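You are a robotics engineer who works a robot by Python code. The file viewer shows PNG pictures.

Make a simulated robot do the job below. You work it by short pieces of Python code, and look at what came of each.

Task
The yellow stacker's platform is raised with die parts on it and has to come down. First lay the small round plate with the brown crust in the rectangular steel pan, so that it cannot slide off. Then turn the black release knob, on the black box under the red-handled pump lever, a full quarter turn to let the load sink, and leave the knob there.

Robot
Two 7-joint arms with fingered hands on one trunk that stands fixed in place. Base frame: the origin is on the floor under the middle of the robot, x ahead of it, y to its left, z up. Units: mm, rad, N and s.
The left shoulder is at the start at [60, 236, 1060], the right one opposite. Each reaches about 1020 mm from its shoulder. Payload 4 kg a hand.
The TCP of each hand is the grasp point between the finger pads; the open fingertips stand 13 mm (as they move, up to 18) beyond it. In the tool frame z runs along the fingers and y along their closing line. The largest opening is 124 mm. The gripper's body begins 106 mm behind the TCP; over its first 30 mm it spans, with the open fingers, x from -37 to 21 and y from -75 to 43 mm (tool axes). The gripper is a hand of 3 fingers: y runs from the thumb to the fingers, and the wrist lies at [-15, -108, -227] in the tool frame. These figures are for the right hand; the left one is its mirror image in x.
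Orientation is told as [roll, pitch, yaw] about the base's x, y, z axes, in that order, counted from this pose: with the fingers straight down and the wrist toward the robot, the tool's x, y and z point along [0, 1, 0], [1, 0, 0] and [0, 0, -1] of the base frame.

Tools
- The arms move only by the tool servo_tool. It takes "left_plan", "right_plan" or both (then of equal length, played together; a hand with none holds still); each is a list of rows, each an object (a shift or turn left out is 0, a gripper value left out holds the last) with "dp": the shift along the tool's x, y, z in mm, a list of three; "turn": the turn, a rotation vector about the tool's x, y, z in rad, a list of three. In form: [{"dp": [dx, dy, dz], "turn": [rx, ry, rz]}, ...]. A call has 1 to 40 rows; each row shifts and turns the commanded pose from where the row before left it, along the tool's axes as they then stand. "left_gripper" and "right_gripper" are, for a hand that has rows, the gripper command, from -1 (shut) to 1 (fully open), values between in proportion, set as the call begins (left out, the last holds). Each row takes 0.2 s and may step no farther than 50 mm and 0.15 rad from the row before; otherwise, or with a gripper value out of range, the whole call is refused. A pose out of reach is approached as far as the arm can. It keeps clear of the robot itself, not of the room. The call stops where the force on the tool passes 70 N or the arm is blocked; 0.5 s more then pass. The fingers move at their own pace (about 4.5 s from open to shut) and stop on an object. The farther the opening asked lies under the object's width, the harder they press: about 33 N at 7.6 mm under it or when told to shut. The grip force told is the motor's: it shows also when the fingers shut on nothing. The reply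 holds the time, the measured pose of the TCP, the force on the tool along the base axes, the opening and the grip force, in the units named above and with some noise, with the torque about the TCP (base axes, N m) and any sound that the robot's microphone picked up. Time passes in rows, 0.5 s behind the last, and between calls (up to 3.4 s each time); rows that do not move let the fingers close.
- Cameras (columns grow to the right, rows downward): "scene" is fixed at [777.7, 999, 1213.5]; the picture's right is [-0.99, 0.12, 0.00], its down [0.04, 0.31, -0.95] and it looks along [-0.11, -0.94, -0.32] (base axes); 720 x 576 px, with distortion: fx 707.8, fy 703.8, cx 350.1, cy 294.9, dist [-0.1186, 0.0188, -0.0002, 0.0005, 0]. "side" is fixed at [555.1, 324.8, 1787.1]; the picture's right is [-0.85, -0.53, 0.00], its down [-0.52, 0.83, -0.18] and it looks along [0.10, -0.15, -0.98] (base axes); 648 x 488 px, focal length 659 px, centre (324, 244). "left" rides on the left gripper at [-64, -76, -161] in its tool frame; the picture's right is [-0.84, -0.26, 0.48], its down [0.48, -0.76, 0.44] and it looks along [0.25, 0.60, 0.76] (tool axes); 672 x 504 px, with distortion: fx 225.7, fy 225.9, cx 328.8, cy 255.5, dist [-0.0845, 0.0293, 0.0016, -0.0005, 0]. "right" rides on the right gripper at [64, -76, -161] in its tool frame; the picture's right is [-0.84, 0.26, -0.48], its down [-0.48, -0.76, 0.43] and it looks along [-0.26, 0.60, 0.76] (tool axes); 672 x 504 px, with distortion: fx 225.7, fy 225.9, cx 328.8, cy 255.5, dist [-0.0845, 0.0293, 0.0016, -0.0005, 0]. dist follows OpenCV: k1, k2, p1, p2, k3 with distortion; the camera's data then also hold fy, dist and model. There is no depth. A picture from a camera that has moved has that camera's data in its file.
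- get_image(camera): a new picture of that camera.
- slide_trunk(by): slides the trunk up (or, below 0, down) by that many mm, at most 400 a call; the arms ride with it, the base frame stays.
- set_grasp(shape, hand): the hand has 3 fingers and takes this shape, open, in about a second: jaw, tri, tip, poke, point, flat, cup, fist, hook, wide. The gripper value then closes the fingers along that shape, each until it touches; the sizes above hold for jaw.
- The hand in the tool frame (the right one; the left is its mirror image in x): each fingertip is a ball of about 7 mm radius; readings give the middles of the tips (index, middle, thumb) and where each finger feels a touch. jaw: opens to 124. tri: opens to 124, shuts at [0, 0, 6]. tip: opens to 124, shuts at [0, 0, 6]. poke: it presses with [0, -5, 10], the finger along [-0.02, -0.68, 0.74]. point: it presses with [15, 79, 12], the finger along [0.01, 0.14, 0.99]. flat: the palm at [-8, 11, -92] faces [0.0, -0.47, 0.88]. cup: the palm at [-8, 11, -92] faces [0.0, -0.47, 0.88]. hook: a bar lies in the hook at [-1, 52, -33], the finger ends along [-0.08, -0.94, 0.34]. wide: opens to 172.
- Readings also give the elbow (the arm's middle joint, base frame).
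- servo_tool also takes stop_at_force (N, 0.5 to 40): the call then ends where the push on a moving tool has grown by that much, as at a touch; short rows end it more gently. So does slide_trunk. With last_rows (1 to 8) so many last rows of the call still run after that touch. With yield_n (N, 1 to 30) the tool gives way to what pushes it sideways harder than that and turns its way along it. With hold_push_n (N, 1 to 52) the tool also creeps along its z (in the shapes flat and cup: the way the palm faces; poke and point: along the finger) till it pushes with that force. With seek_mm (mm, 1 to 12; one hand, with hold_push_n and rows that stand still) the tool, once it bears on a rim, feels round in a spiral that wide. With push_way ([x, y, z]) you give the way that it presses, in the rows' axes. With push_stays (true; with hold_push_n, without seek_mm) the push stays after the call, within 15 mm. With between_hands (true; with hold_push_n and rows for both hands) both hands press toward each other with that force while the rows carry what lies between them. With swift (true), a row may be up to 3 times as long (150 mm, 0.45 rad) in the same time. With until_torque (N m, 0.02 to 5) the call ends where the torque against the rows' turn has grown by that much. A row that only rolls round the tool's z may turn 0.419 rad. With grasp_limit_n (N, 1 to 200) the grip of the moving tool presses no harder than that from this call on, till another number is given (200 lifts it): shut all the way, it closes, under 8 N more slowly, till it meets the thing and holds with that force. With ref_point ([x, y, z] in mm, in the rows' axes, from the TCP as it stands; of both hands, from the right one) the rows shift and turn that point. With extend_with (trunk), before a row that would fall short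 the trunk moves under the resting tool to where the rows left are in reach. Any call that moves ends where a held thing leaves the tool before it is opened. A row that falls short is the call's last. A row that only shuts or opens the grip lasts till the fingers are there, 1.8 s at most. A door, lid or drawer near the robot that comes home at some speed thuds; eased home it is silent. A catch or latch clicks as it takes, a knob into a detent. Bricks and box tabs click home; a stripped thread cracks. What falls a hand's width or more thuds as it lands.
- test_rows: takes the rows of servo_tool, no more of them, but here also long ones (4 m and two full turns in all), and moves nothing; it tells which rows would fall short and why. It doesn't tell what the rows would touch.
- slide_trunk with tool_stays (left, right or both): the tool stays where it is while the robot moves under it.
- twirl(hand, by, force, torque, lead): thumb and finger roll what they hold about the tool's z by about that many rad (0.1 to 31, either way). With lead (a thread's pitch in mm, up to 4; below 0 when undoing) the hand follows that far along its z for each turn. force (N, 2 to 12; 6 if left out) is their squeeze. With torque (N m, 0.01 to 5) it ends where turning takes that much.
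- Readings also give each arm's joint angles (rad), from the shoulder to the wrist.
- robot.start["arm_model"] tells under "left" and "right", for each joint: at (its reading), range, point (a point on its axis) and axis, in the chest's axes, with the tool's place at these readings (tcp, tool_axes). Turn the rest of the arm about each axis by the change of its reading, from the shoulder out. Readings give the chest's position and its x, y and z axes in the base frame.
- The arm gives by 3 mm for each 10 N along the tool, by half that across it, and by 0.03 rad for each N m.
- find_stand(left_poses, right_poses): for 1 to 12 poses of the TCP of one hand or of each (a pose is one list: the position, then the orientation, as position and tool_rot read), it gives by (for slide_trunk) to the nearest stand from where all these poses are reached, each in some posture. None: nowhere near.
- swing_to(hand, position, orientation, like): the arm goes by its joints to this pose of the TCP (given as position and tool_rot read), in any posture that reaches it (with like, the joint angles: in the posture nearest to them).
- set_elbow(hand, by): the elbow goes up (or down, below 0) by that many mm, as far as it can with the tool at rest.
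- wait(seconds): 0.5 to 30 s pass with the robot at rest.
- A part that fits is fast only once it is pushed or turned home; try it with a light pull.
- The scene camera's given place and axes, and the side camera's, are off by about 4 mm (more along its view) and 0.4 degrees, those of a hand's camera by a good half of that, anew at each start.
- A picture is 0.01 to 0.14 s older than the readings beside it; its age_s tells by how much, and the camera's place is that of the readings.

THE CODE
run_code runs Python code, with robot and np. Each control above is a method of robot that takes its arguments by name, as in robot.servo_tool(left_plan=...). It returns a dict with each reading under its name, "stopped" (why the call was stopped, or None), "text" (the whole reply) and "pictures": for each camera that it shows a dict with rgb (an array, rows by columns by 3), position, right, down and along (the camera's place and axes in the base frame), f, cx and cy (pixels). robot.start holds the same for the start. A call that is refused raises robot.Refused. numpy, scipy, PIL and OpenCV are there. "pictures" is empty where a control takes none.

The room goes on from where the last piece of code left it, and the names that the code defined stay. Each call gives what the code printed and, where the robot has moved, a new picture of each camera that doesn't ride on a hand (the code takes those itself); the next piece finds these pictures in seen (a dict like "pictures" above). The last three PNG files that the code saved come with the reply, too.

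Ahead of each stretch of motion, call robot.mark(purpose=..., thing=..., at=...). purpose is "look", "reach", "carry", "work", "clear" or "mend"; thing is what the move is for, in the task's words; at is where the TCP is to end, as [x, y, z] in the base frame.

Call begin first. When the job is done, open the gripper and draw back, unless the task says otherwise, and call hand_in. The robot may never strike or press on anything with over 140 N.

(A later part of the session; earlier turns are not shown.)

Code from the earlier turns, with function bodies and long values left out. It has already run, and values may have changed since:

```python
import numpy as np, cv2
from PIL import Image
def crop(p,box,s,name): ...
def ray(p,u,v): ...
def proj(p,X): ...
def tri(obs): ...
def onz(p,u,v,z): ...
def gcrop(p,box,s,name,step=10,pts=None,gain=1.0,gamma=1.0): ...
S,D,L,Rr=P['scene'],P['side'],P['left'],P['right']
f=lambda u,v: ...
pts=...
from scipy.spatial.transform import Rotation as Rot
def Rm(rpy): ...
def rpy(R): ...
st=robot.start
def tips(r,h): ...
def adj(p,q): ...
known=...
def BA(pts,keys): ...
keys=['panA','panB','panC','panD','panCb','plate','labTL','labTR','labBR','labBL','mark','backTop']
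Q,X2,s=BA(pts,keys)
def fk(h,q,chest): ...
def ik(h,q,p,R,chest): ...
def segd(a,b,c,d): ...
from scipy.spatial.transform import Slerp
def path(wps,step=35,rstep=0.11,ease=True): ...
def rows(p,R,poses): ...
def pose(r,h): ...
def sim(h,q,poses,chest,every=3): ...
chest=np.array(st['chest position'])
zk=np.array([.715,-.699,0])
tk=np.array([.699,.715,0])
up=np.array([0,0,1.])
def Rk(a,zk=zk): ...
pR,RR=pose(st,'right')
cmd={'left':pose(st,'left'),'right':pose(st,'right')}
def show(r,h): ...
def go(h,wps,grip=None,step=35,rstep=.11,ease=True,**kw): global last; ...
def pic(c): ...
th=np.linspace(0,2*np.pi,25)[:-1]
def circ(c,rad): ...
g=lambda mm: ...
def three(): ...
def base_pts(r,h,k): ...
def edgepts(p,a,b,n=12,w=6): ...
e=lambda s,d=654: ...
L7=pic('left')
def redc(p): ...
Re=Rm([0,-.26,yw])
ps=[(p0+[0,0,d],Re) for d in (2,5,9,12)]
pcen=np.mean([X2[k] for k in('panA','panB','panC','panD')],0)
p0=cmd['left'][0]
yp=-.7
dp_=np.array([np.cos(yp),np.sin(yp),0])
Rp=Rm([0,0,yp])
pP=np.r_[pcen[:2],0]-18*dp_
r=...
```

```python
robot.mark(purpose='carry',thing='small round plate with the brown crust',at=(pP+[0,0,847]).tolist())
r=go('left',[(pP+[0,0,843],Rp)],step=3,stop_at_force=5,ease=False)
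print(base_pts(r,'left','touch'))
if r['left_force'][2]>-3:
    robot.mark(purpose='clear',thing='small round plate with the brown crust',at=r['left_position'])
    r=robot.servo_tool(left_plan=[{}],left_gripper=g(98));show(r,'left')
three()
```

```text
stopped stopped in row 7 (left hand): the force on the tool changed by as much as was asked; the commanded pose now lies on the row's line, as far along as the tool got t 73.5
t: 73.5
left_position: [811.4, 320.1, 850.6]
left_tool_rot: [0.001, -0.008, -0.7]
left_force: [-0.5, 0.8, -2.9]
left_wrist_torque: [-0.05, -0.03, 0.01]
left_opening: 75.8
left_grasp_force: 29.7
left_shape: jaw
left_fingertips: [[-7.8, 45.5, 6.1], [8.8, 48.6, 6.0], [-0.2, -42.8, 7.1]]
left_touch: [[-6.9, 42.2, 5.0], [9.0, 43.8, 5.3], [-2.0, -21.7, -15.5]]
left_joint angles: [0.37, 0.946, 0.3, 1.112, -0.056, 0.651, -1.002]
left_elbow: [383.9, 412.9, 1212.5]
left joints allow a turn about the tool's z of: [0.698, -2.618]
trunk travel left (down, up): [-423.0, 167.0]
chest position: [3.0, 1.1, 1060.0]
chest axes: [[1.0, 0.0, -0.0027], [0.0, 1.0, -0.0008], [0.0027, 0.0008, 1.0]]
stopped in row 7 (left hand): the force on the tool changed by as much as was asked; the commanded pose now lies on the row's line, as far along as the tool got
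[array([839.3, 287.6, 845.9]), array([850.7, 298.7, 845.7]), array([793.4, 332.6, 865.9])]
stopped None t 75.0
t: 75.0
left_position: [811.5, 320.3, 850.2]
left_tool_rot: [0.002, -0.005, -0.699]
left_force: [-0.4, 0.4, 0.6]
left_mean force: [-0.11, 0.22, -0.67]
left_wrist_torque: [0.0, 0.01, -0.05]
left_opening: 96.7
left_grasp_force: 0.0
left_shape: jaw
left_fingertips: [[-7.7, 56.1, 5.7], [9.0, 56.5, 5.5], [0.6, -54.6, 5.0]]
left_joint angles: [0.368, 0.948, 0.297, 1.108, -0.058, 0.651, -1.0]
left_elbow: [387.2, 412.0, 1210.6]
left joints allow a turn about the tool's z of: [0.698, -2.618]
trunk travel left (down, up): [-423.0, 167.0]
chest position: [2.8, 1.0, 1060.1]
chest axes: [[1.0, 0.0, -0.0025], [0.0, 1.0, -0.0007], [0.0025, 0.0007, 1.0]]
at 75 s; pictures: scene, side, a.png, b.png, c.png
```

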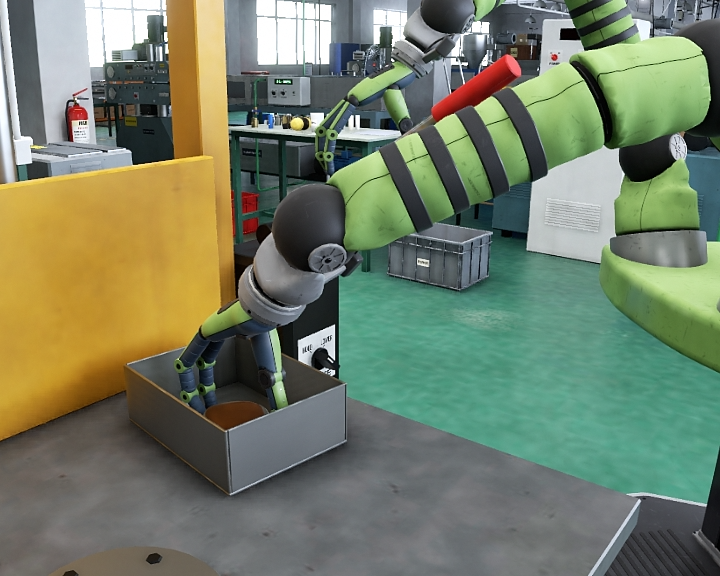

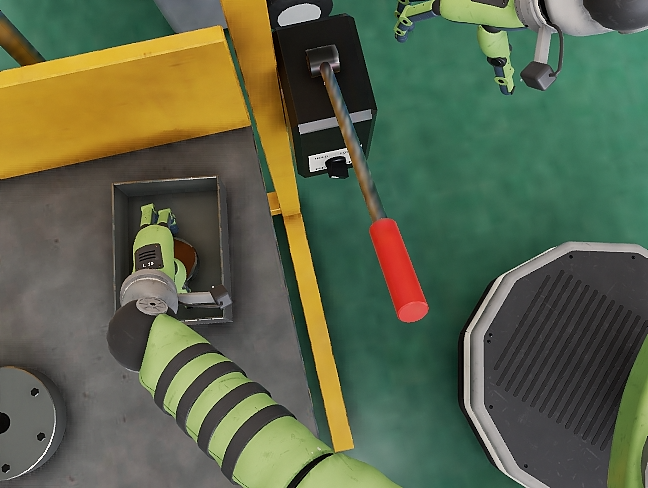

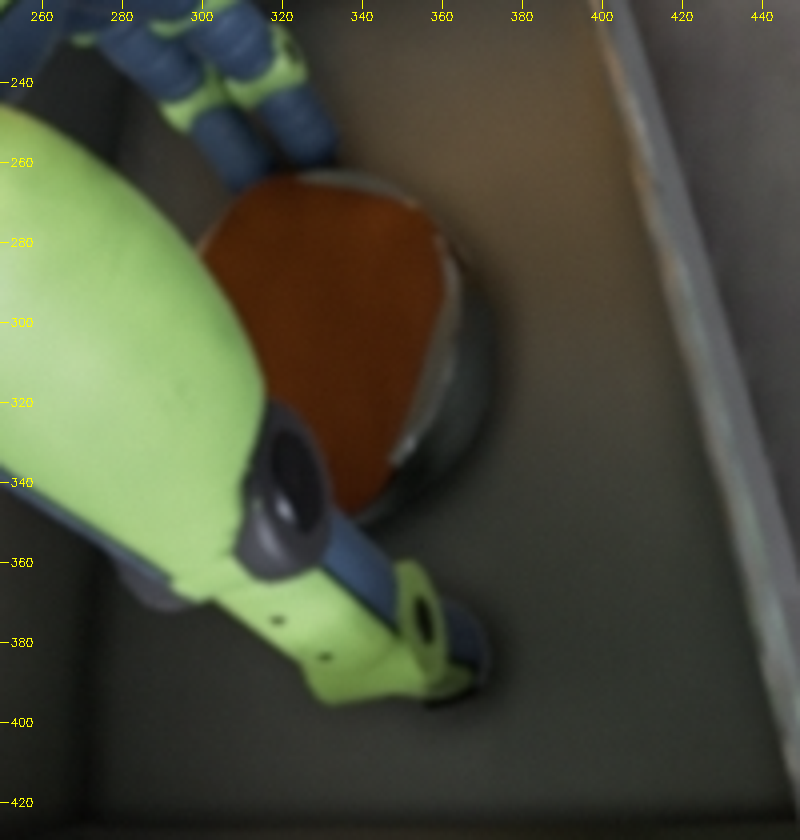

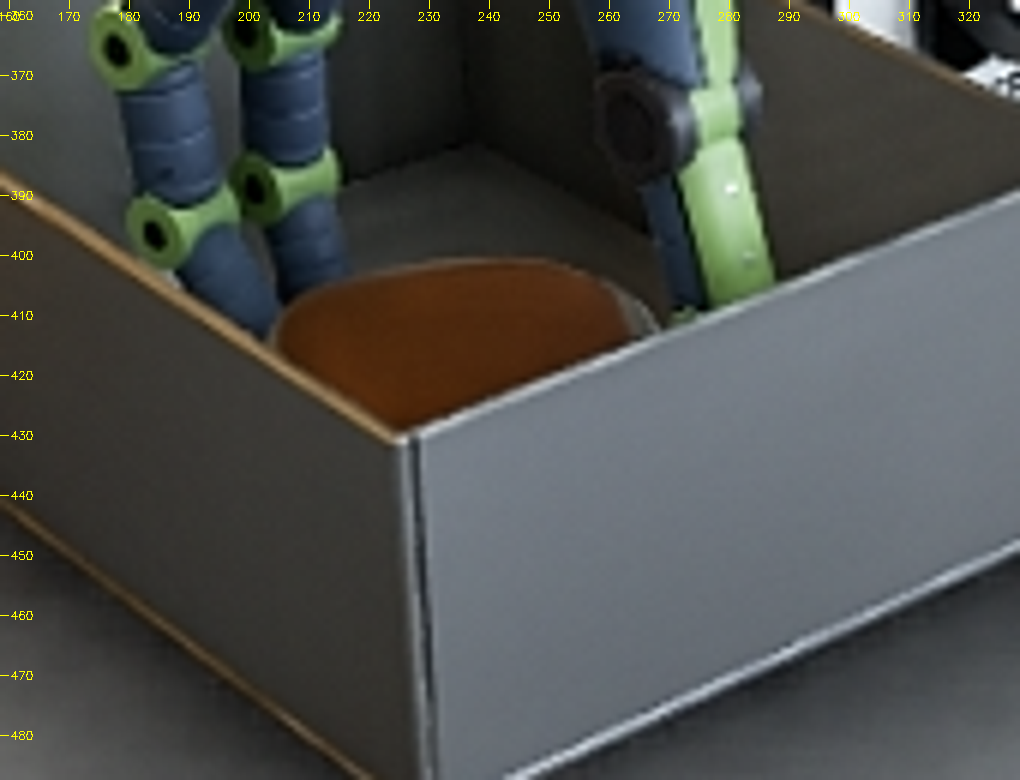

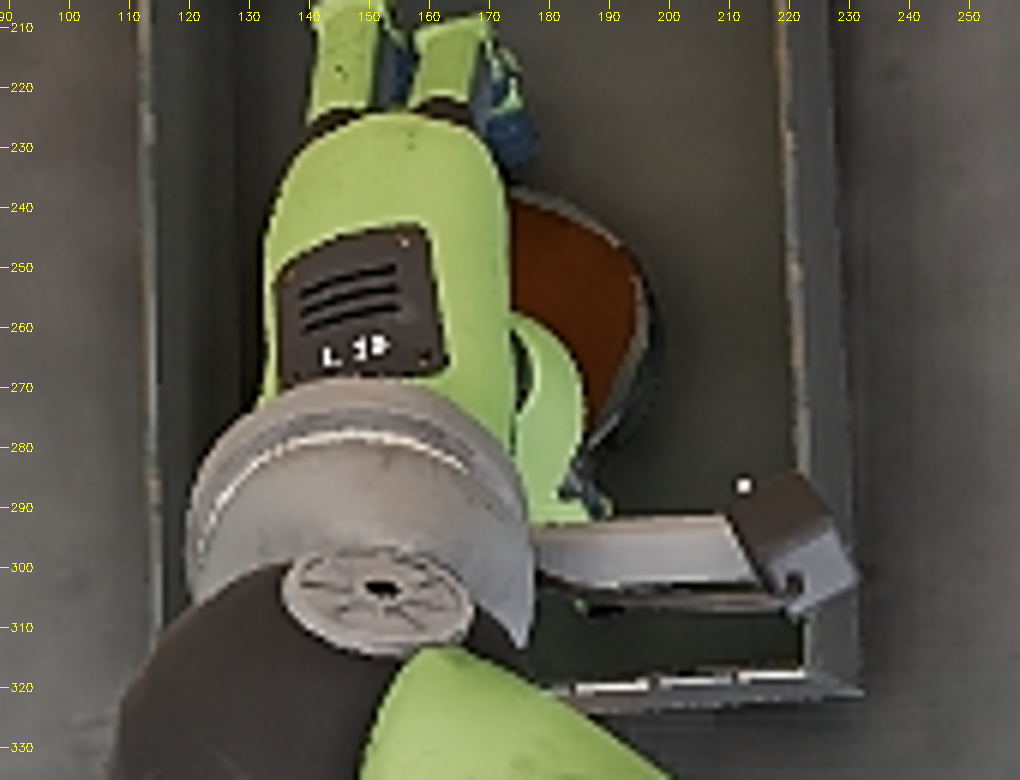

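```python
gcrop(L7,(445,275,535,345),12,'a.png',gamma=.6)
L8=pic('left');Image.fromarray(L8['rgb']).resize((1344,1008),Image.BICUBIC).save('b.png')
cmd['left']=pose(r,'left')
K=np.array([700,68,799.])
print('left')
w=[cmd['left'],(pP+[-3,3,925],Rp),([700,360,950],Rm([-.2,-.15,-.55])),([590,290,910],Rot.from_matrix(Rm([-.6,-.45,-.3])).as_matrix()),([600,170,830],Rk(-np.pi/4)),(K-60*zk,Rk(-np.pi/4)),(K,Rk(-np.pi/4)),(K,Rk(np.pi/4))]
print(rpy(Rk(-np.pi/4)))
ps=path(w);sim('left',r['left_joint angles'],ps,chest,2)
print('right')
w=[(pR,RR),([585,-10,900],Rm([-.3,-.3,0])),([600,90,815],Rm([-.9,-.65,.3])),(K-60*zk,Rk(-np.pi/4)),(K,Rk(-np.pi/4)),(K,Rk(np.pi/4))]
ps=path(w);sim('right',st['right_joint angles'],ps,chest,2)
```

```text
left
[-1.571  0.785  0.797]
0 [811. 321. 873.] [ 0.36  0.93  0.29  1.09 -0.06  0.69 -0.98] 0.0 elb [ 384.  408. 1218.] wr [ 738.  402. 1099.] lev: fore 176 up 208 hand 277 cam 218
2 [809. 322. 914.] [ 0.33  0.88  0.29  1.07 -0.06  0.75 -0.95] 0.0 elb [ 376.  404. 1237.] wr [ 736.  403. 1140.] lev: fore 173 up 212 hand 271 cam 204
4 [798. 329. 933.] [ 0.37  0.83  0.32  1.12 -0.02  0.76 -0.95] 0.0 elb [ 361.  416. 1250.] wr [ 722.  420. 1156.] lev: fore 186 up 233 hand 273 cam 203
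6 [747. 349. 946.] [ 0.53  0.7   0.41  1.33  0.1   0.69 -1.01] 0.0 elb [ 313.  454. 1279.] wr [ 666.  458. 1158.] lev: fore 222 up 297 hand 267 cam 198
8 [693. 359. 950.] [ 0.74  0.6   0.54  1.55  0.25  0.61 -1.11] 0.0 elb [ 261.  487. 1297.] wr [ 603.  488. 1146.] lev: fore 250 up 352 hand 264 cam 194
10 [641. 338. 938.] [ 1.01  0.59  0.77  1.78  0.48  0.51 -1.32] 0.0 elb [ 213.  525. 1289.] wr [ 537.  494. 1106.] lev: fore 269 up 397 hand 261 cam 194
12 [597. 303. 918.] [ 1.28  0.72  1.01  1.99  0.67  0.38 -1.55] 0.0 elb [ 171.  574. 1240.] wr [ 479.  480. 1051.] lev: fore 287 up 433 hand 256 cam 212
14 [590. 281. 904.] [ 1.38  0.89  1.12  2.06  0.76  0.27 -1.62] 0.0 elb [ 156.  604. 1179.] wr [ 460.  467. 1011.] lev: fore 305 up 450 hand 254 cam 226
16 [590. 265. 894.] [ 1.43  1.02  1.18  2.1   0.86  0.13 -1.6 ] 0.0 elb [ 146.  619. 1128.] wr [448. 451. 986.] lev: fore 312 up 460 hand 253 cam 227
18 [590. 253. 886.] [ 1.49  1.21  1.27  2.15  0.92 -0.05 -1.58] 0.0 elb [ 129.  628. 1055.] wr [435. 434. 965.] lev: fore 321 up 471 hand 253 cam 230
20 [591. 242. 878.] [ 1.54  1.45  1.37  2.2   0.9  -0.28 -1.51] 0.0 elb [109. 619. 963.] wr [422. 415. 946.] lev: fore 328 up 477 hand 253 cam 234
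22 [592. 232. 871.] [ 1.58  1.67  1.44  2.25  0.81 -0.49 -1.37] 0.0 elb [ 95. 591. 881.] wr [408. 393. 931.] lev: fore 334 up 478 hand 254 cam 239
24 [593. 221. 863.] [ 1.6   1.87  1.46  2.3   0.7  -0.67 -1.19] 0.0 elb [ 87. 550. 817.] wr [396. 367. 919.] lev: fore 338 up 478 hand 254 cam 245
26 [595. 208. 854.] [ 1.61  2.05  1.47  2.34  0.58 -0.84 -1.02] 0.0 elb [ 85. 502. 765.] wr [387. 336. 909.] lev: fore 339 up 478 hand 255 cam 250
28 [598. 189. 842.] [ 1.58  2.06  1.39  2.37  0.4  -0.93 -0.65] 0.0 elb [ 95. 496. 760.] wr [380. 300. 901.] lev: fore 337 up 478 hand 255 cam 257
30 [603. 164. 826.] [ 1.51  2.06  1.3   2.37  0.24 -1.01 -0.34] 0.0 elb [118. 491. 759.] wr [380. 260. 891.] lev: fore 336 up 478 hand 256 cam 262
32 [657. 110. 799.] [ 1.3   2.06  1.28  2.19  0.12 -0.99 -0.18] 0.0 elb [190. 471. 765.] wr [434. 206. 864.] lev: fore 317 up 476 hand 237 cam 243
34 [700.  68. 799.] [ 1.12  2.06  1.3   2.05  0.05 -0.99 -0.11] 0.0 elb [246. 445. 776.] wr [476. 163. 861.] lev: fore 289 up 466 hand 204 cam 210
36 [700.  68. 799.] [ 1.13  2.06  1.24  2.04 -0.17 -0.96 -0.14] 0.0 elb [242. 445. 773.] wr [468. 155. 840.] lev: fore 309 up 467 hand 204 cam 216
38 [700.  68. 799.] [ 1.13  2.06  1.19  2.01 -0.38 -0.92 -0.15] 0.0 elb [239. 445. 772.] wr [463. 150. 818.] lev: fore 328 up 468 hand 204 cam 226
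40 [700.  68. 799.] [ 1.14  2.06  1.15  1.98 -0.59 -0.89 -0.16] 0.0 elb [237. 445. 770.] wr [462. 149. 797.] lev: fore 346 up 469 hand 204 cam 240
42 [700.  68. 799.] [ 1.14  2.06  1.12  1.94 -0.79 -0.85 -0.15] 0.0 elb [235. 445. 769.] wr [464. 150. 777.] lev: fore 361 up 469 hand 204 cam 254
44 [700.  68. 799.] [ 1.14  2.06  1.1   1.89 -0.98 -0.83 -0.13] 0.0 elb [234. 446. 769.] wr [467. 154. 759.] lev: fore 374 up 469 hand 204 cam 269
46 [700.  68. 799.] [ 1.14  2.05  1.08  1.85 -1.15 -0.81 -0.1 ] 0.0 elb [236. 447. 771.] wr [473. 160. 743.] lev: fore 385 up 469 hand 204 cam 282
48 [700.  68. 799.] [ 1.13  2.03  1.06  1.81 -1.3  -0.82 -0.07] 0.0 elb [241. 450. 776.] wr [479. 166. 730.] lev: fore 394 up 467 hand 204 cam 294
50 [700.  68. 799.] [ 1.11  2.01  1.04  1.77 -1.42 -0.84 -0.04] 0.0 elb [247. 453. 783.] wr [486. 173. 720.] lev: fore 400 up 465 hand 204 cam 305
52 [700.  68. 799.] [ 1.09  1.98  1.03  1.73 -1.52 -0.86 -0.02] 0.0 elb [254. 457. 790.] wr [492. 180. 712.] lev: fore 405 up 462 hand 204 cam 314
right
0 [ 611.  -54. 1044.] [-0.46  0.4   0.05  1.89 -1.13  0.68  1.23] 0.0 elb [ 231. -275. 1419.] wr [ 497.  -61. 1268.] lev: fore 278 up 614 hand 144 cam 173
2 [ 601.  -45. 1001.] [-0.56  0.46 -0.04  2.   -1.4   0.67  1.53] 0.0 elb [ 239. -249. 1417.] wr [ 472.  -37. 1216.] lev: fore 248 up 595 hand 148 cam 153
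4 [592. -33. 956.] [-0.64  0.55 -0.08  2.07 -1.65  0.74  1.84] 0.0 elb [ 256. -212. 1408.] wr [ 447.   -8. 1160.] lev: fore 228 up 559 hand 162 cam 152
6 [586. -18. 915.] [-0.71  0.69 -0.1   2.1  -1.81  0.88  2.06] 0.0 elb [ 276. -164. 1388.] wr [ 425.   26. 1103.] lev: fore 221 up 504 hand 180 cam 174
8 [586.   4. 882.] [-0.78  0.85 -0.12  2.07 -1.87  1.05  2.18] 0.0 elb [ 293. -104. 1356.] wr [ 406.   69. 1045.] lev: fore 230 up 436 hand 196 cam 209
10 [589.  40. 849.] [-0.87  1.06 -0.13  1.95 -1.86  1.22  2.2 ] 0.0 elb [ 300.  -31. 1305.] wr [392. 125. 979.] lev: fore 236 up 361 hand 215 cam 262
12 [596.  77. 824.] [-0.95  1.27 -0.16  1.78 -1.82  1.37  2.16] 0.0 elb [ 293.   31. 1244.] wr [383. 178. 913.] lev: fore 235 up 308 hand 236 cam 319
14 [602.  92. 814.] [-0.99  1.39 -0.2   1.68 -1.82  1.45  2.05] 0.0 elb [ 285.   61. 1205.] wr [382. 199. 871.] lev: fore 241 up 293 hand 244 cam 354
16 [607.  97. 810.] [-0.99  1.4  -0.2   1.66 -1.85  1.38  1.83] 0.0 elb [ 285.   62. 1203.] wr [387. 202. 872.] lev: fore 239 up 292 hand 246 cam 364
18 [612. 101. 806.] [-0.99  1.4  -0.21  1.64 -1.86  1.3   1.6 ] 0.0 elb [ 285.   62. 1201.] wr [393. 205. 873.] lev: fore 237 up 292 hand 247 cam 370
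20 [617. 104. 803.] [-0.99  1.4  -0.21  1.61 -1.86  1.23  1.36] 0.0 elb [ 287.   62. 1200.] wr [400. 208. 876.] lev: fore 234 up 291 hand 248 cam 372
22 [624. 107. 801.] [-0.98  1.4  -0.22  1.59 -1.85  1.15  1.1 ] 0.0 elb [ 290.   60. 1198.] wr [409. 212. 878.] lev: fore 230 up 290 hand 247 cam 368
24 [633. 109. 800.] [-0.96  1.41 -0.22  1.55 -1.81  1.08  0.83] 0.0 elb [ 295.   57. 1196.] wr [420. 215. 881.] lev: fore 225 up 288 hand 245 cam 360
26 [646. 110. 799.] [-0.94  1.42 -0.21  1.5  -1.76  1.03  0.53] 0.0 elb [ 303.   53. 1191.] wr [436. 219. 884.] lev: fore 218 up 285 hand 241 cam 346
28 [671.  98. 799.] [-0.89  1.42 -0.22  1.46 -1.73  0.98  0.31] 0.0 elb [ 317.   43. 1186.] wr [463. 210. 886.] lev: fore 207 up 282 hand 227 cam 322
30 [700.  68. 799.] [-0.86  1.41 -0.28  1.49 -1.86  0.95  0.49] 0.0 elb [ 328.   32. 1186.] wr [486. 173. 878.] lev: fore 203 up 281 hand 204 cam 309
32 [700.  68. 799.] [-0.88  1.44 -0.31  1.53 -2.01  1.02  0.82] 0.0 elb [ 324.   40. 1179.] wr [475. 162. 860.] lev: fore 214 up 280 hand 204 cam 325
34 [700.  68. 799.] [-0.89  1.47 -0.33  1.55 -2.1   1.14  1.08] 0.0 elb [ 323.   46. 1166.] wr [468. 155. 840.] lev: fore 223 up 278 hand 204 cam 339
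36 [700.  68. 799.] [-0.88  1.51 -0.33  1.54 -2.15  1.26  1.29] 0.0 elb [ 323.   51. 1151.] wr [463. 150. 819.] lev: fore 231 up 276 hand 204 cam 350
38 [700.  68. 799.] [-0.88  1.56 -0.34  1.51 -2.16  1.37  1.46] 0.0 elb [ 325.   54. 1133.] wr [462. 149. 799.] lev: fore 238 up 276 hand 204 cam 359
40 [700.  68. 799.] [-0.87  1.6  -0.34  1.47 -2.16  1.48  1.6 ] 0.0 elb [ 326.   57. 1115.] wr [463. 150. 780.] lev: fore 246 up 277 hand 204 cam 366
42 [700.  68. 799.] [-0.85  1.64 -0.34  1.42 -2.15  1.57  1.72] 0.0 elb [ 329.   57. 1098.] wr [466. 153. 764.] lev: fore 253 up 280 hand 204 cam 370
44 [700.  68. 799.] [-0.84  1.68 -0.33  1.36 -2.14  1.65  1.82] 0.0 elb [ 331.   57. 1082.] wr [470. 157. 750.] lev: fore 259 up 283 hand 204 cam 373
46 [700.  68. 799.] [-0.83  1.71 -0.33  1.31 -2.12  1.71  1.9 ] 0.0 elb [ 333.   56. 1067.] wr [475. 162. 738.] lev: fore 265 up 287 hand 204 cam 374
47 [700.  68. 799.] [-0.82  1.73 -0.33  1.28 -2.12  1.74  1.93] 0.0 elb [ 334.   55. 1061.] wr [477. 164. 734.] lev: fore 268 up 289 hand 204 cam 375
at 75 s; pictures: a.png, b.png
```

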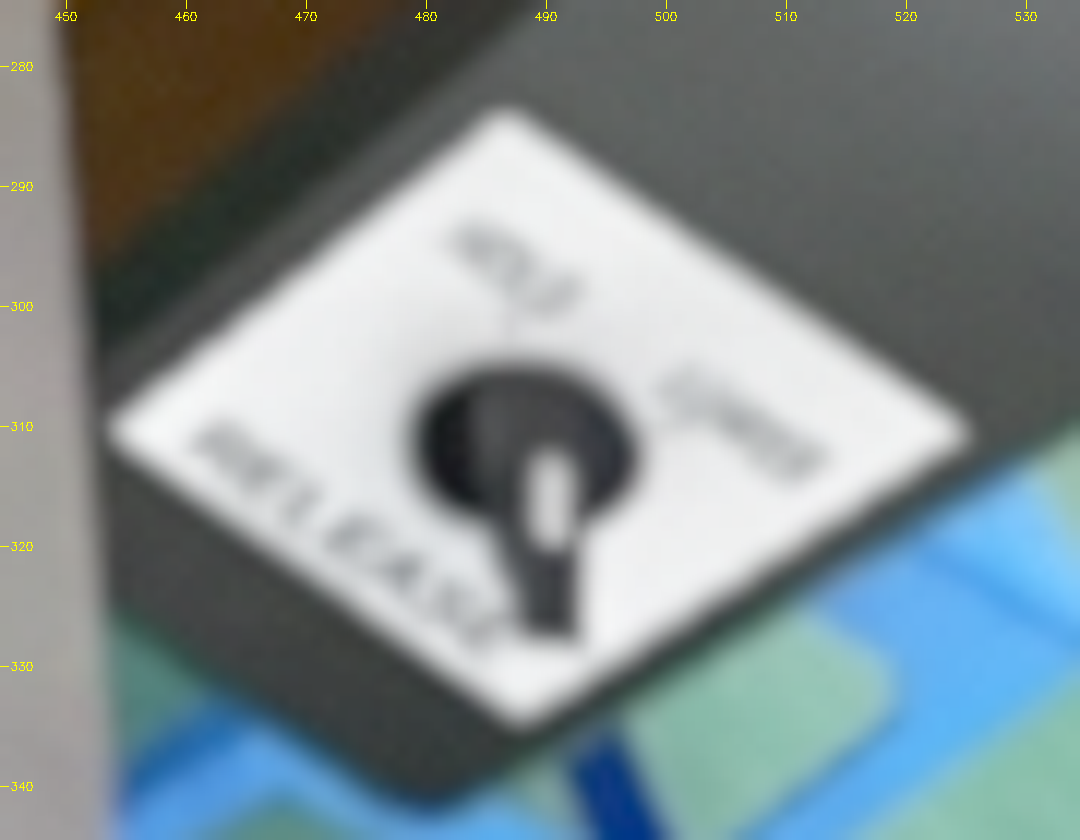

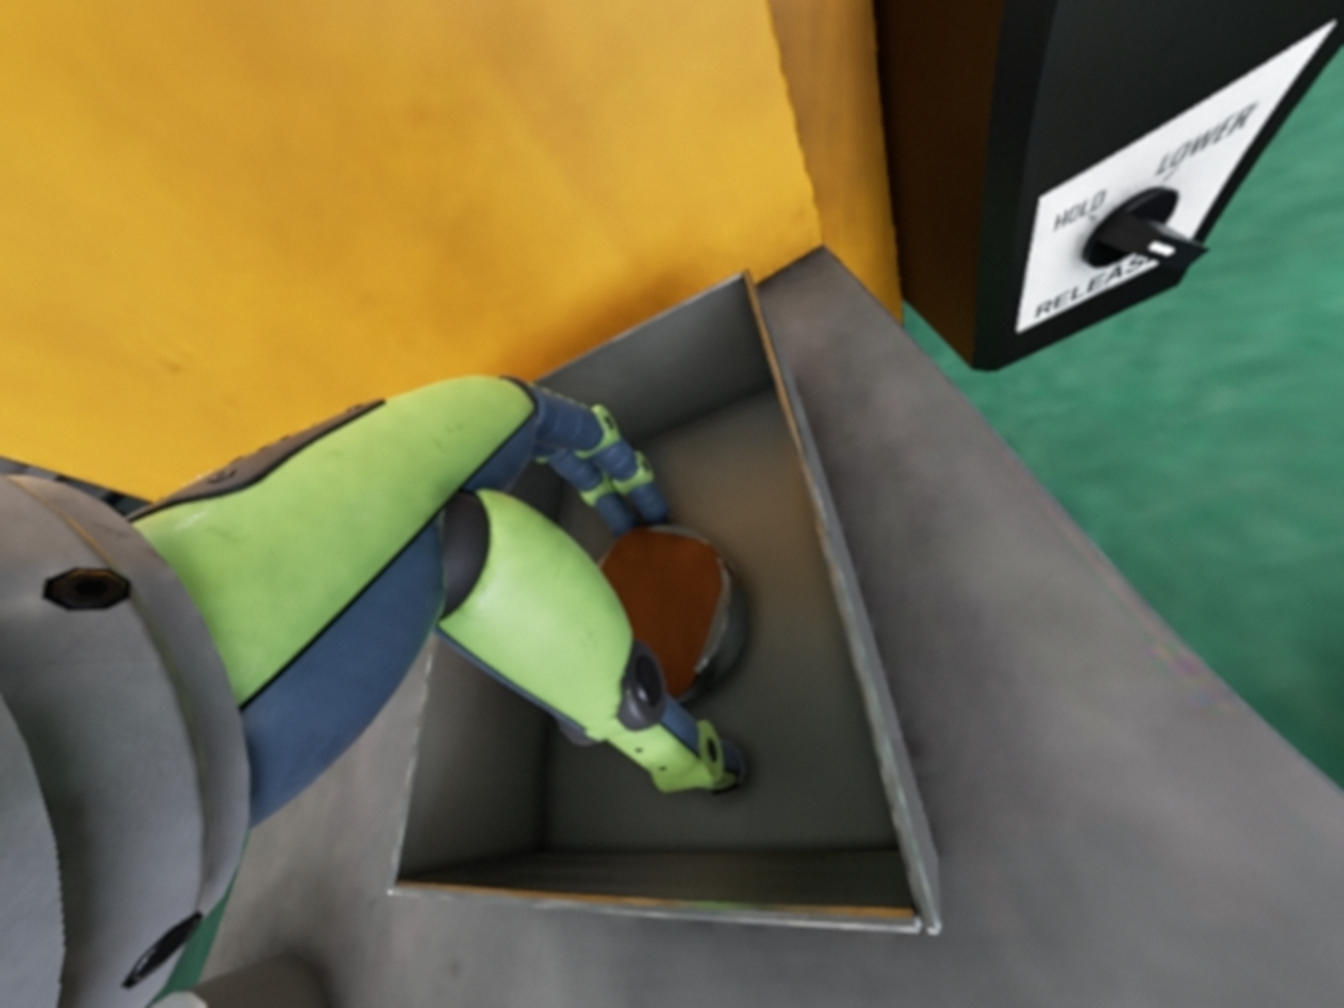

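```python
pts['labTL']=pts['labTL'][:4]+[(L7,486.8,282.8),(L8,*f(1040,197))]
pts['labTR']=pts['labTR'][:4]+[(L7,526.3,310.7),(L8,*f(1338,19))]
pts['labBR']=pts['labBR'][:3]+[(L7,488,335.7)]
pts['labBL']=pts['labBL'][:2]+[(L7,452.8,310.3),(L8,*f(1016,333))]
pts['mark']=pts['mark'][:4]+[(L7,490.5,316.2),(L8,*f(1161,248))]
pts['panB']=pts['panB'][:3]+[(L8,*f(747,271))]
pts['panC']=pts['panC'][:3]+[(L8,*f(938,933))]
pts['panD']=pts['panD'][:4]+[(L8,*f(389,892))]
pts['bladeEnd']=[(S,338,367),(D,346,177),(L,501.7,179.5),(Rr,208.5,285.5),(L7,490.5,328)]
keys2=keys+['bladeEnd']
Q,X3,s=BA(pts,keys2);print(Q,s.cost)
for k in keys2:print(k,X3[k].round(1),'t %.1f z %.1f'%(X3[k]@tk,X3[k]@zk))
lc=np.mean([X3[k] for k in('labTL','labTR','labBR','labBL')],0);print(lc,lc@tk,lc@zk)
def knobpts(c,a,H=33,hl=17.5,hw=4.5,rb=17.5,hb=6):
    u=tk*np.sin(-a)+up*np.cos(a);w=np.cross(zk,u)
    o=[c-zk*H+u*i*hl+w*j*hw for i in(-1,1) for j in(-1,1)]
    o+=[c+rb*(tk*np.cos(t)+up*np.sin(t)) for t in th]
    return np.array(o)
kp=knobpts(lc,-np.pi/4)
ims=[]
for p in (S,D,L,Rr,L7,L8):
    pa=adj(p,Q[p['name']]);u,v=proj(pa,lc-15*zk)[0].astype(int);hw_=40 if p is L8 else 20
    gcrop(pa,(u-hw_,v-hw_,u+hw_,v+hw_),200//hw_,'t.png',10,pts=kp,gamma=.6);ims.append(np.array(Image.open('t.png')))
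Image.fromarray(np.vstack([np.hstack(ims[:3]),np.hstack(ims[3:])])).save('t.png')
```

```text
{'scene': array([-0.997,  1.105, -2.437,  0.001,  0.001, -0.004]), 'side': array([ 1.479,  0.331,  4.722, -0.002, -0.007, -0.004]), 'left': array([-1.394,  0.034,  4.191, -0.001,  0.006, -0.002]), 'right': array([-3.255, -0.265,  4.879,  0.001, -0.001,  0.001])} 50.72313683984352
panA [942.1 274.1 898.6] t 854.5 z 482.0
panB [823.4 187.  898.4] t 709.2 z 458.0
panC [704.9 345.4 898.9] t 739.7 z 262.5
panD [823.  432.9 898.1] t 884.8 z 285.9
panCb [704.8 345.7 831. ] t 739.9 z 262.3
plate [689.1 430.9 848.9] t 789.7 z 191.5
labTL [743.9  81.7 843.1] t 578.5 z 474.8
labTR [685.7  21.3 841.3] t 494.6 z 475.4
labBR [683.5  20.6 757. ] t 492.5 z 474.2
labBL [743.2  81.2 759.7] t 577.5 z 474.6
mark [697.7  78.3 808.3] t 543.7 z 444.2
backTop [ 854.6   70.6 1098.9] t 647.9 z 561.7
bladeEnd [684.9  64.7 788.7] t 525.0 z 444.5
[714.072  51.233 800.286] 535.7679153094015 474.7489449902285
at 75 s; pictures: t.png
```

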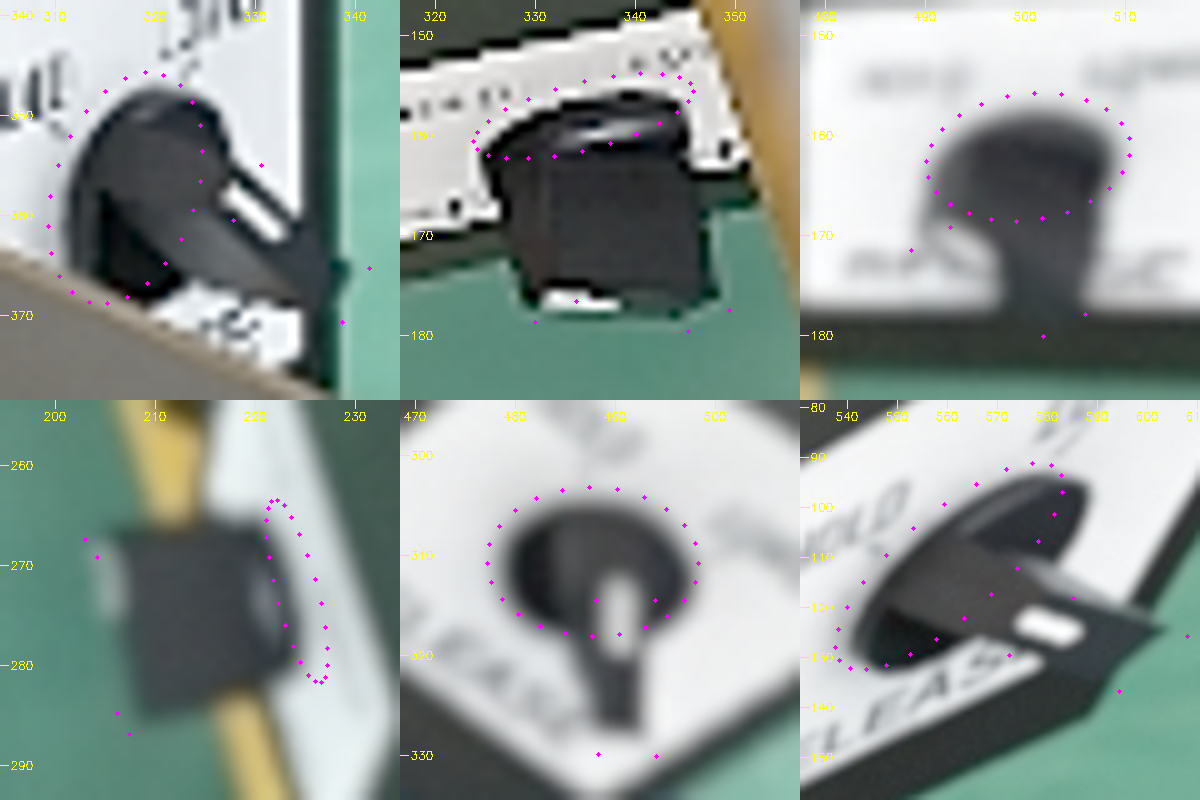

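```python
HP=np.array([[0,69,5],[0,-69,2],[-19,81,-45],[15,70,-45],[-15,35,-95],[15,30,-95],[-10,-30,-135],[64,-76,-161],[-15,-108,-227]])
def boxd(Pw,lo,hi):
    c=np.stack([Pw@tk,Pw@zk,Pw[:,2]],1);return np.linalg.norm(np.maximum(np.maximum(lo-c,c-hi),0),axis=1)
def clear(ps):
    for i,(p,R) in enumerate(ps):
        if i%2==0 or i==len(ps)-1:
            W=p+HP@R.T;print(i,'box',boxd(W,np.array([474,475,740]),np.array([600,625,965])).min().round(),'plat',boxd(W,np.array([654,-20,0]),np.array([1300,560,831])).min().round(),end='; ')
    print()
wl=[(pP+[-4,4,925],Rp),([665,410,1010],Rm([0,0,-.4]))]
sim('left',r['left_joint angles'],path([cmd['left']]+wl),chest,3)
sl=Slerp([0,1],Rot.from_matrix([RR,Rk(-np.pi/4)]))
K=lc-24*zk
wr=[([580,-25,930],sl(.3).as_matrix()),([595,75,830],sl(.72).as_matrix()),(K-45*zk,Rk(-np.pi/4))]
ps=path([cmd['right']]+wr,step=30,rstep=.1);print(len(ps))
q=sim('right',st['right_joint angles'],ps,chest,2);clear(ps)
ps3=ps+[(K,Rk(-np.pi/4))]+[(K,Rk(a)) for a in np.linspace(-.6,1.0,6)]
print(robot.test_rows(right_plan=rows(*cmd['right'],ps3))['text'])
```

```text
0 [811. 321. 873.] [ 0.36  0.93  0.29  1.09 -0.06  0.69 -0.98] 0.0 elb [ 384.  408. 1218.] wr [ 738.  402. 1099.] lev: fore 176 up 209 hand 277 cam 218
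3 [797. 332. 949.] [ 0.32  0.8   0.26  1.13 -0.05  0.75 -0.88] 0.0 elb [ 357.  405. 1266.] wr [ 720.  408. 1176.] lev: fore 176 up 230 hand 261 cam 192
6 [ 718.  379. 1001.] [ 0.39  0.51  0.23  1.45 -0.02  0.64 -0.79] 0.0 elb [ 274.  422. 1341.] wr [ 630.  441. 1228.] lev: fore 205 up 322 hand 227 cam 161
8 [ 665.  410. 1010.] [ 0.48  0.37  0.24  1.62  0.03  0.58 -0.81] 0.0 elb [ 225.  428. 1369.] wr [ 572.  466. 1237.] lev: fore 224 up 365 hand 224 cam 153
25
0 [ 612.  -55. 1052.] [-0.43  0.4   0.08  1.85 -1.06  0.7   1.11] 0.0 elb [ 233. -279. 1418.] wr [ 505.  -64. 1279.] lev: fore 283 up 615 hand 146 cam 178
2 [ 601.  -51. 1022.] [-0.47  0.44  0.06  1.9  -1.16  0.71  1.14] 0.0 elb [ 242. -265. 1415.] wr [ 494.  -45. 1249.] lev: fore 257 up 603 hand 149 cam 160
4 [591. -44. 988.] [-0.52  0.5   0.03  1.95 -1.28  0.73  1.18] 0.0 elb [ 256. -243. 1408.] wr [ 482.  -19. 1213.] lev: fore 228 up 581 hand 158 cam 152
6 [582. -34. 953.] [-0.57  0.59  0.01  1.97 -1.4   0.76  1.2 ] 0.0 elb [ 272. -212. 1398.] wr [ 470.   11. 1173.] lev: fore 200 up 548 hand 169 cam 159
8 [580. -21. 922.] [-0.63  0.7  -0.    1.95 -1.48  0.82  1.17] 0.0 elb [ 291. -176. 1381.] wr [ 461.   46. 1133.] lev: fore 178 up 504 hand 171 cam 179
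10 [581.   2. 893.] [-0.68  0.82 -0.01  1.9  -1.54  0.89  1.1 ] 0.0 elb [ 307. -131. 1356.] wr [ 454.   88. 1092.] lev: fore 166 up 452 hand 166 cam 208
12 [585.  30. 867.] [-0.74  0.96 -0.02  1.82 -1.57  0.96  0.99] 0.0 elb [ 317.  -84. 1326.] wr [ 445.  133. 1050.] lev: fore 173 up 399 hand 175 cam 243
14 [589.  57. 846.] [-0.79  1.08 -0.03  1.74 -1.59  1.01  0.86] 0.0 elb [ 320.  -42. 1293.] wr [ 436.  171. 1010.] lev: fore 184 up 355 hand 201 cam 278
16 [595.  75. 830.] [-0.83  1.18 -0.04  1.67 -1.62  1.05  0.74] 0.0 elb [ 319.  -12. 1266.] wr [428. 195. 975.] lev: fore 194 up 326 hand 230 cam 306
18 [608.  85. 818.] [-0.85  1.26 -0.07  1.62 -1.66  1.07  0.61] 0.0 elb [ 319.    9. 1241.] wr [428. 208. 944.] lev: fore 201 up 307 hand 235 cam 323
20 [627.  93. 809.] [-0.86  1.32 -0.1   1.56 -1.7   1.06  0.49] 0.0 elb [ 321.   22. 1219.] wr [436. 213. 919.] lev: fore 203 up 294 hand 235 cam 329
22 [648.  97. 804.] [-0.86  1.37 -0.13  1.51 -1.74  1.05  0.39] 0.0 elb [ 324.   29. 1201.] wr [447. 214. 900.] lev: fore 204 up 286 hand 232 cam 328
24 [665.  99. 800.] [-0.85  1.4  -0.15  1.47 -1.78  1.04  0.31] 0.0 elb [ 326.   33. 1188.] wr [457. 211. 887.] lev: fore 205 up 282 hand 229 cam 324
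0 box 90.0 plat 306.0; 2 box 64.0 plat 286.0; 4 box 40.0 plat 264.0; 6 box 33.0 plat 241.0; 8 box 18.0 plat 214.0; 10 box 36.0 plat 180.0; 12 box 60.0 plat 144.0; 14 box 80.0 plat 111.0; 16 box 92.0 plat 93.0; 18 box 93.0 plat 81.0; 20 box 85.0 plat 67.0; 22 box 75.0 plat 56.0; 24 box 64.0 plat 48.0; 
every row is in reach
right fingertips at the last pose, as now bent (base frame): [[730.0, 95.0, 855.0], [720.0, 85.0, 864.0], [671.0, 40.0, 743.0]]
at 75 s; pictures: scene, side
```

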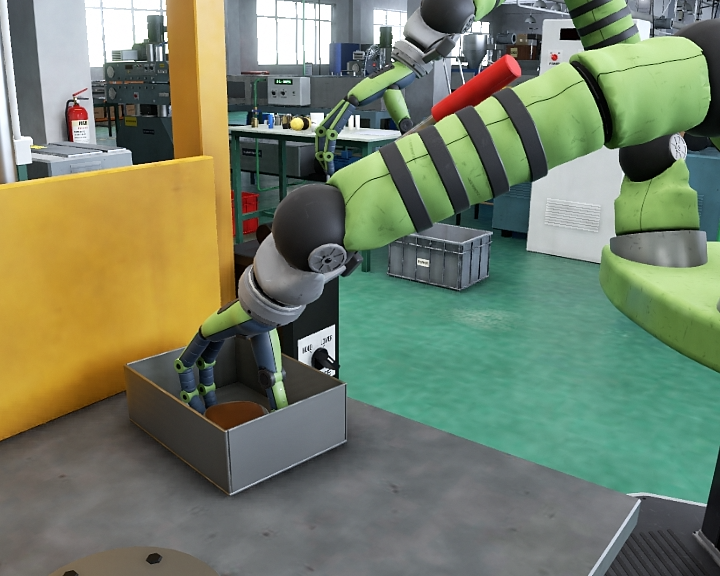

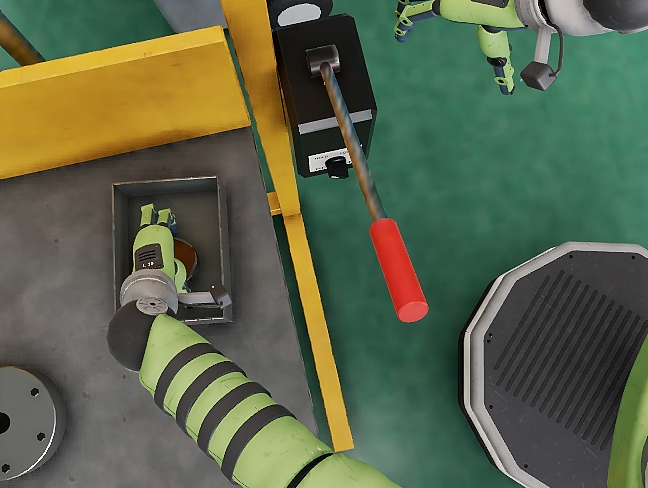

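```python
robot.mark(purpose='clear',thing='small round plate with the brown crust',at=[665,410,1010])
r=go('left',wl,grip=1,step=28)
if r['stopped'] is None:
    wr=[([570,-10,935],sl(.3).as_matrix()),([598,76,832],sl(.72).as_matrix()),(K-40*zk,Rk(-np.pi/4))]
    robot.mark(purpose='reach',thing='black release knob',at=K.tolist())
    r=go('right',wr,grip=g(36),step=30,rstep=.1)
R2=pic('right')
kp=knobpts(lc,-np.pi/4,H=30,hl=16,hw=4.2,rb=16)
def kview(a=-np.pi/4):
    kp=np.vstack([knobpts(lc,a,H=30,hl=16,hw=4.2,rb=16),tips(r,'right')])
    for c,n,w_ in(('right','a.png',70),('scene','b.png',45),('side','c.png',45)):
        pa=adj(pic(c),Q[c]);u,v=proj(pa,lc-20*zk)[0].astype(int)
        gcrop(pa,(u-w_,v-w_,u+w_,v+w_),420//w_,n,10,pts=kp,gamma=.7)
kview()
```

```text
stopped None t 77.7
t: 77.7
left_position: [667.9, 408.6, 1009.2]
left_tool_rot: [0.0, 0.002, -0.4]
left_force: [0.4, -0.1, -0.8]
left_wrist_torque: [0.01, -0.01, -0.01]
left_opening: 116.9
left_grasp_force: 0.1
left_shape: jaw
left_fingertips: [[-8.4, 68.6, 5.5], [9.4, 68.4, 5.1], [-0.2, -68.9, 2.2]]
left_joint angles: [0.464, 0.374, 0.229, 1.616, 0.03, 0.579, -0.803]
left_elbow: [225.0, 423.7, 1370.7]
left joints allow a turn about the tool's z of: [1.745, -3.316]
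trunk travel left (down, up): [-423.0, 167.0]
chest position: [0.9, 1.0, 1059.4]
chest axes: [[1.0, -0.0001, -0.0019], [0.0001, 1.0, -0.0008], [0.0019, 0.0008, 1.0]]
stopped None t 84.6
t: 84.6
right_position: [665.9, 94.9, 799.8]
right_tool_rot: [-1.567, 0.786, 0.801]
right_force: [-0.3, -0.1, 0.1]
right_wrist_torque: [-0.06, 0.0, -0.02]
right_opening: 36.6
right_grasp_force: 0.0
right_shape: jaw
right_fingertips: [[8.6, 25.0, 4.1], [-8.8, 25.1, 4.9], [0.0, -25.9, 8.5]]
right_joint angles: [-0.853, 1.391, -0.161, 1.499, -1.789, 1.031, 0.325]
right_elbow: [325.3, 33.6, 1193.6]
right joints allow a turn about the tool's z of: [2.443, -1.571]
trunk travel left (down, up): [-423.0, 167.0]
chest position: [2.7, 1.5, 1059.9]
chest axes: [[1.0, 0.0, -0.0021], [0.0, 1.0, -0.0018], [0.0021, 0.0018, 1.0]]
at 88 s; pictures: scene, side, a.png, b.png, c.png
```

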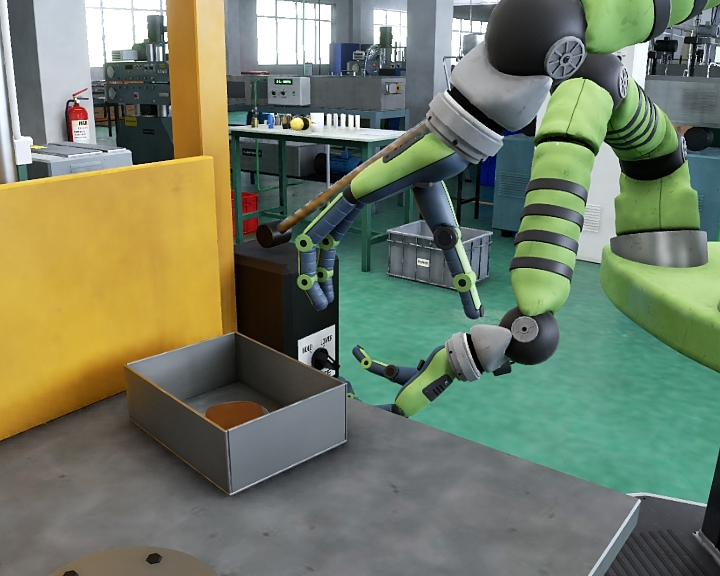

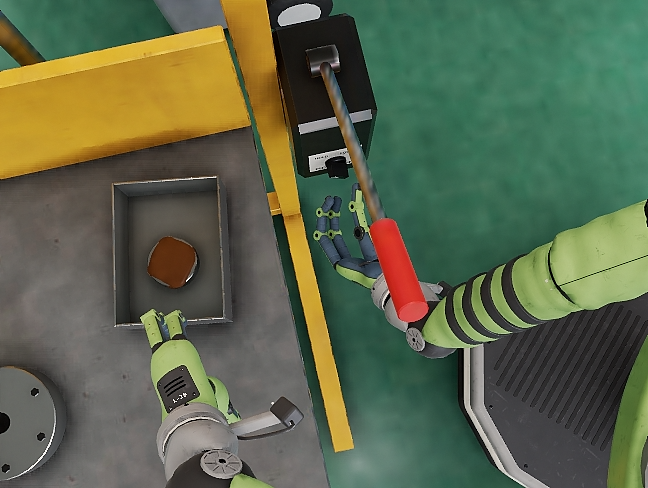

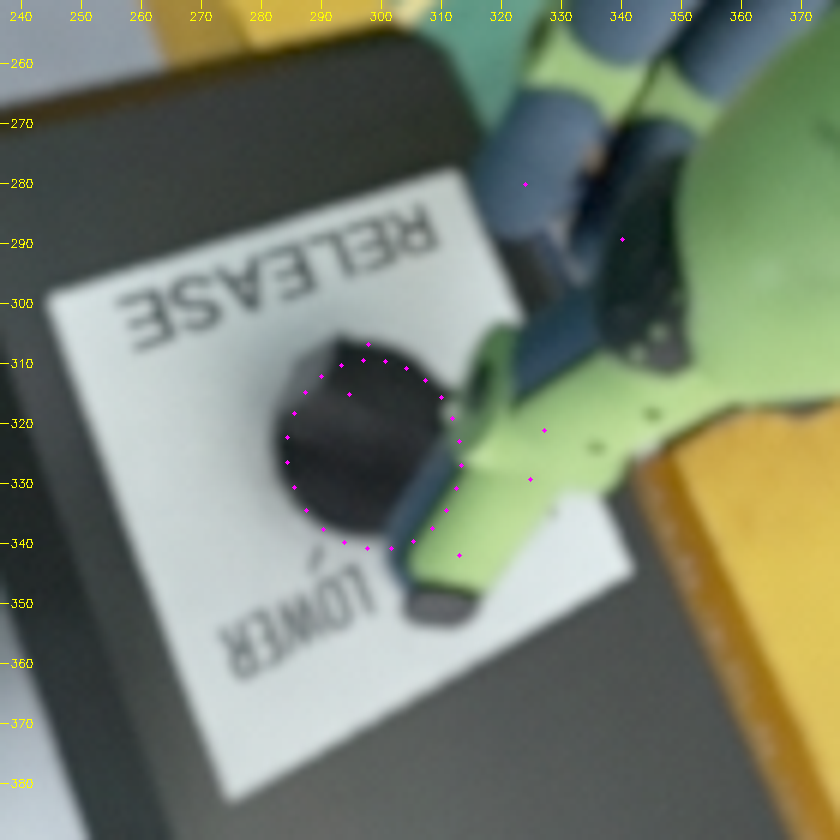

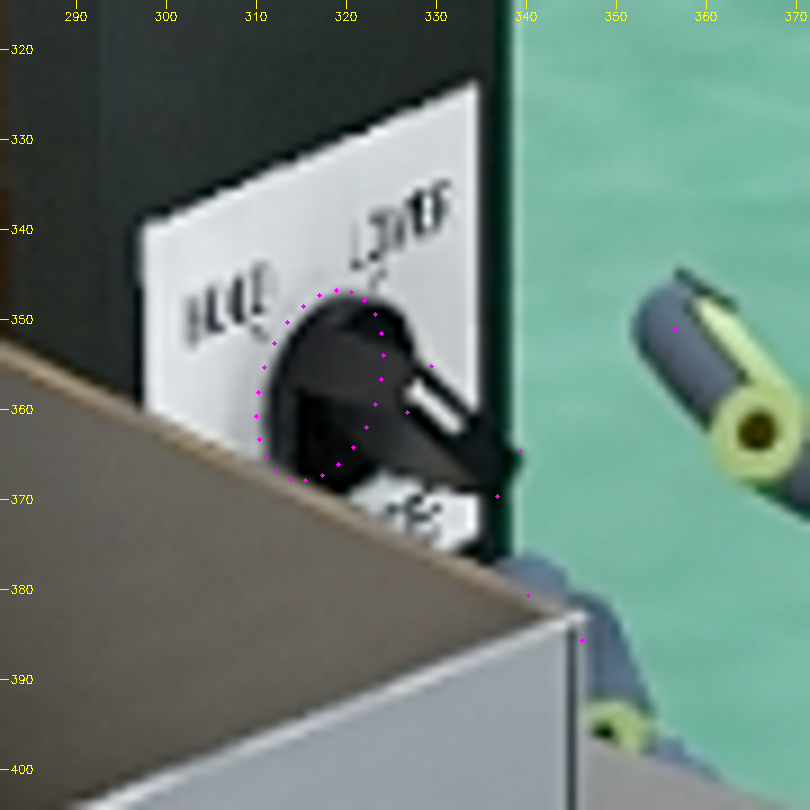

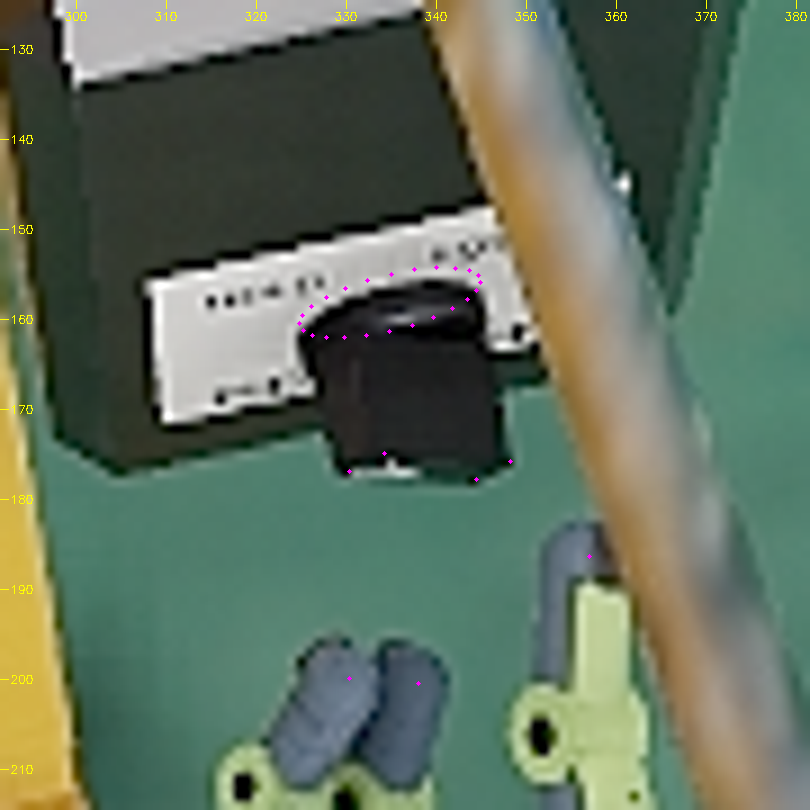

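```python
pts['labBR']=pts['labBR'][:4]+[(R2,244.3,298.8)]
pts['labBL']=pts['labBL'][:4]+[(R2,313.2,277.3)]
pts['labTL']=pts['labTL'][:6]+[(R2,342.3,345)]
pts['labTR']=pts['labTR'][:6]+[(R2,274.7,383.6)]
Tr=tips(r,'right')
known=known[:6]+[(R2,323.3,281,Tr[0]),(S,356,350.3,Tr[2]),(D,356,187,Tr[2]),(D,336.8,200,Tr[0]),(D,328.8,199.8,Tr[1])]
Q,X3,s=BA(pts,keys2);print(Q,s.cost)
for k in ('labTL','labTR','labBR','labBL','mark','bladeEnd'):print(k,X3[k].round(1),'t %.1f z %.1f'%(X3[k]@tk,X3[k]@zk))
lc=np.mean([X3[k] for k in('labTL','labTR','labBR','labBL')],0);print(lc,lc@tk,lc@zk)
print(cmd['right'][0],r['right_position'],R2['position']-Rm(r['right_tool_rot'])@[64,-76,-161])
for i in range(3):
    x=robot.get_image(camera='right');print(x.get('right_position'),x['pictures']['right']['position']-Rm(r['right_tool_rot'])@[64,-76,-161])
```

```text
{'scene': array([-1.377,  1.017, -3.027,  0.001,  0.002, -0.004]), 'side': array([ 0.533,  0.472,  2.009, -0.001, -0.005, -0.003]), 'left': array([-1.338,  0.028,  4.046, -0.001,  0.007, -0.001]), 'right': array([-2.063, -0.616,  2.772, -0.001,  0.001,  0.   ])} 60.153589274321725
labTL [743.7  80.  841.6] t 577.0 z 475.8
labTR [685.3  20.1 840.6] t 493.3 z 475.9
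labBR [683.3  20.9 757.5] t 492.6 z 473.9
labBL [743.   79.7 757.5] t 576.3 z 475.6
mark [697.3  77.5 807.7] t 542.8 z 444.4
bladeEnd [684.5  63.6 788. ] t 523.9 z 444.9
[713.813  50.157 799.291] 534.8173796148485 475.3165502915496
[668.312  95.969 800.286] [665.9, 94.9, 799.8] [665.675  95.147 800.723]
None [665.675  95.147 800.723]
None [665.675  95.147 800.723]
None [665.675  95.147 800.723]
at 91 s; pictures: none, as the robot has not moved
```

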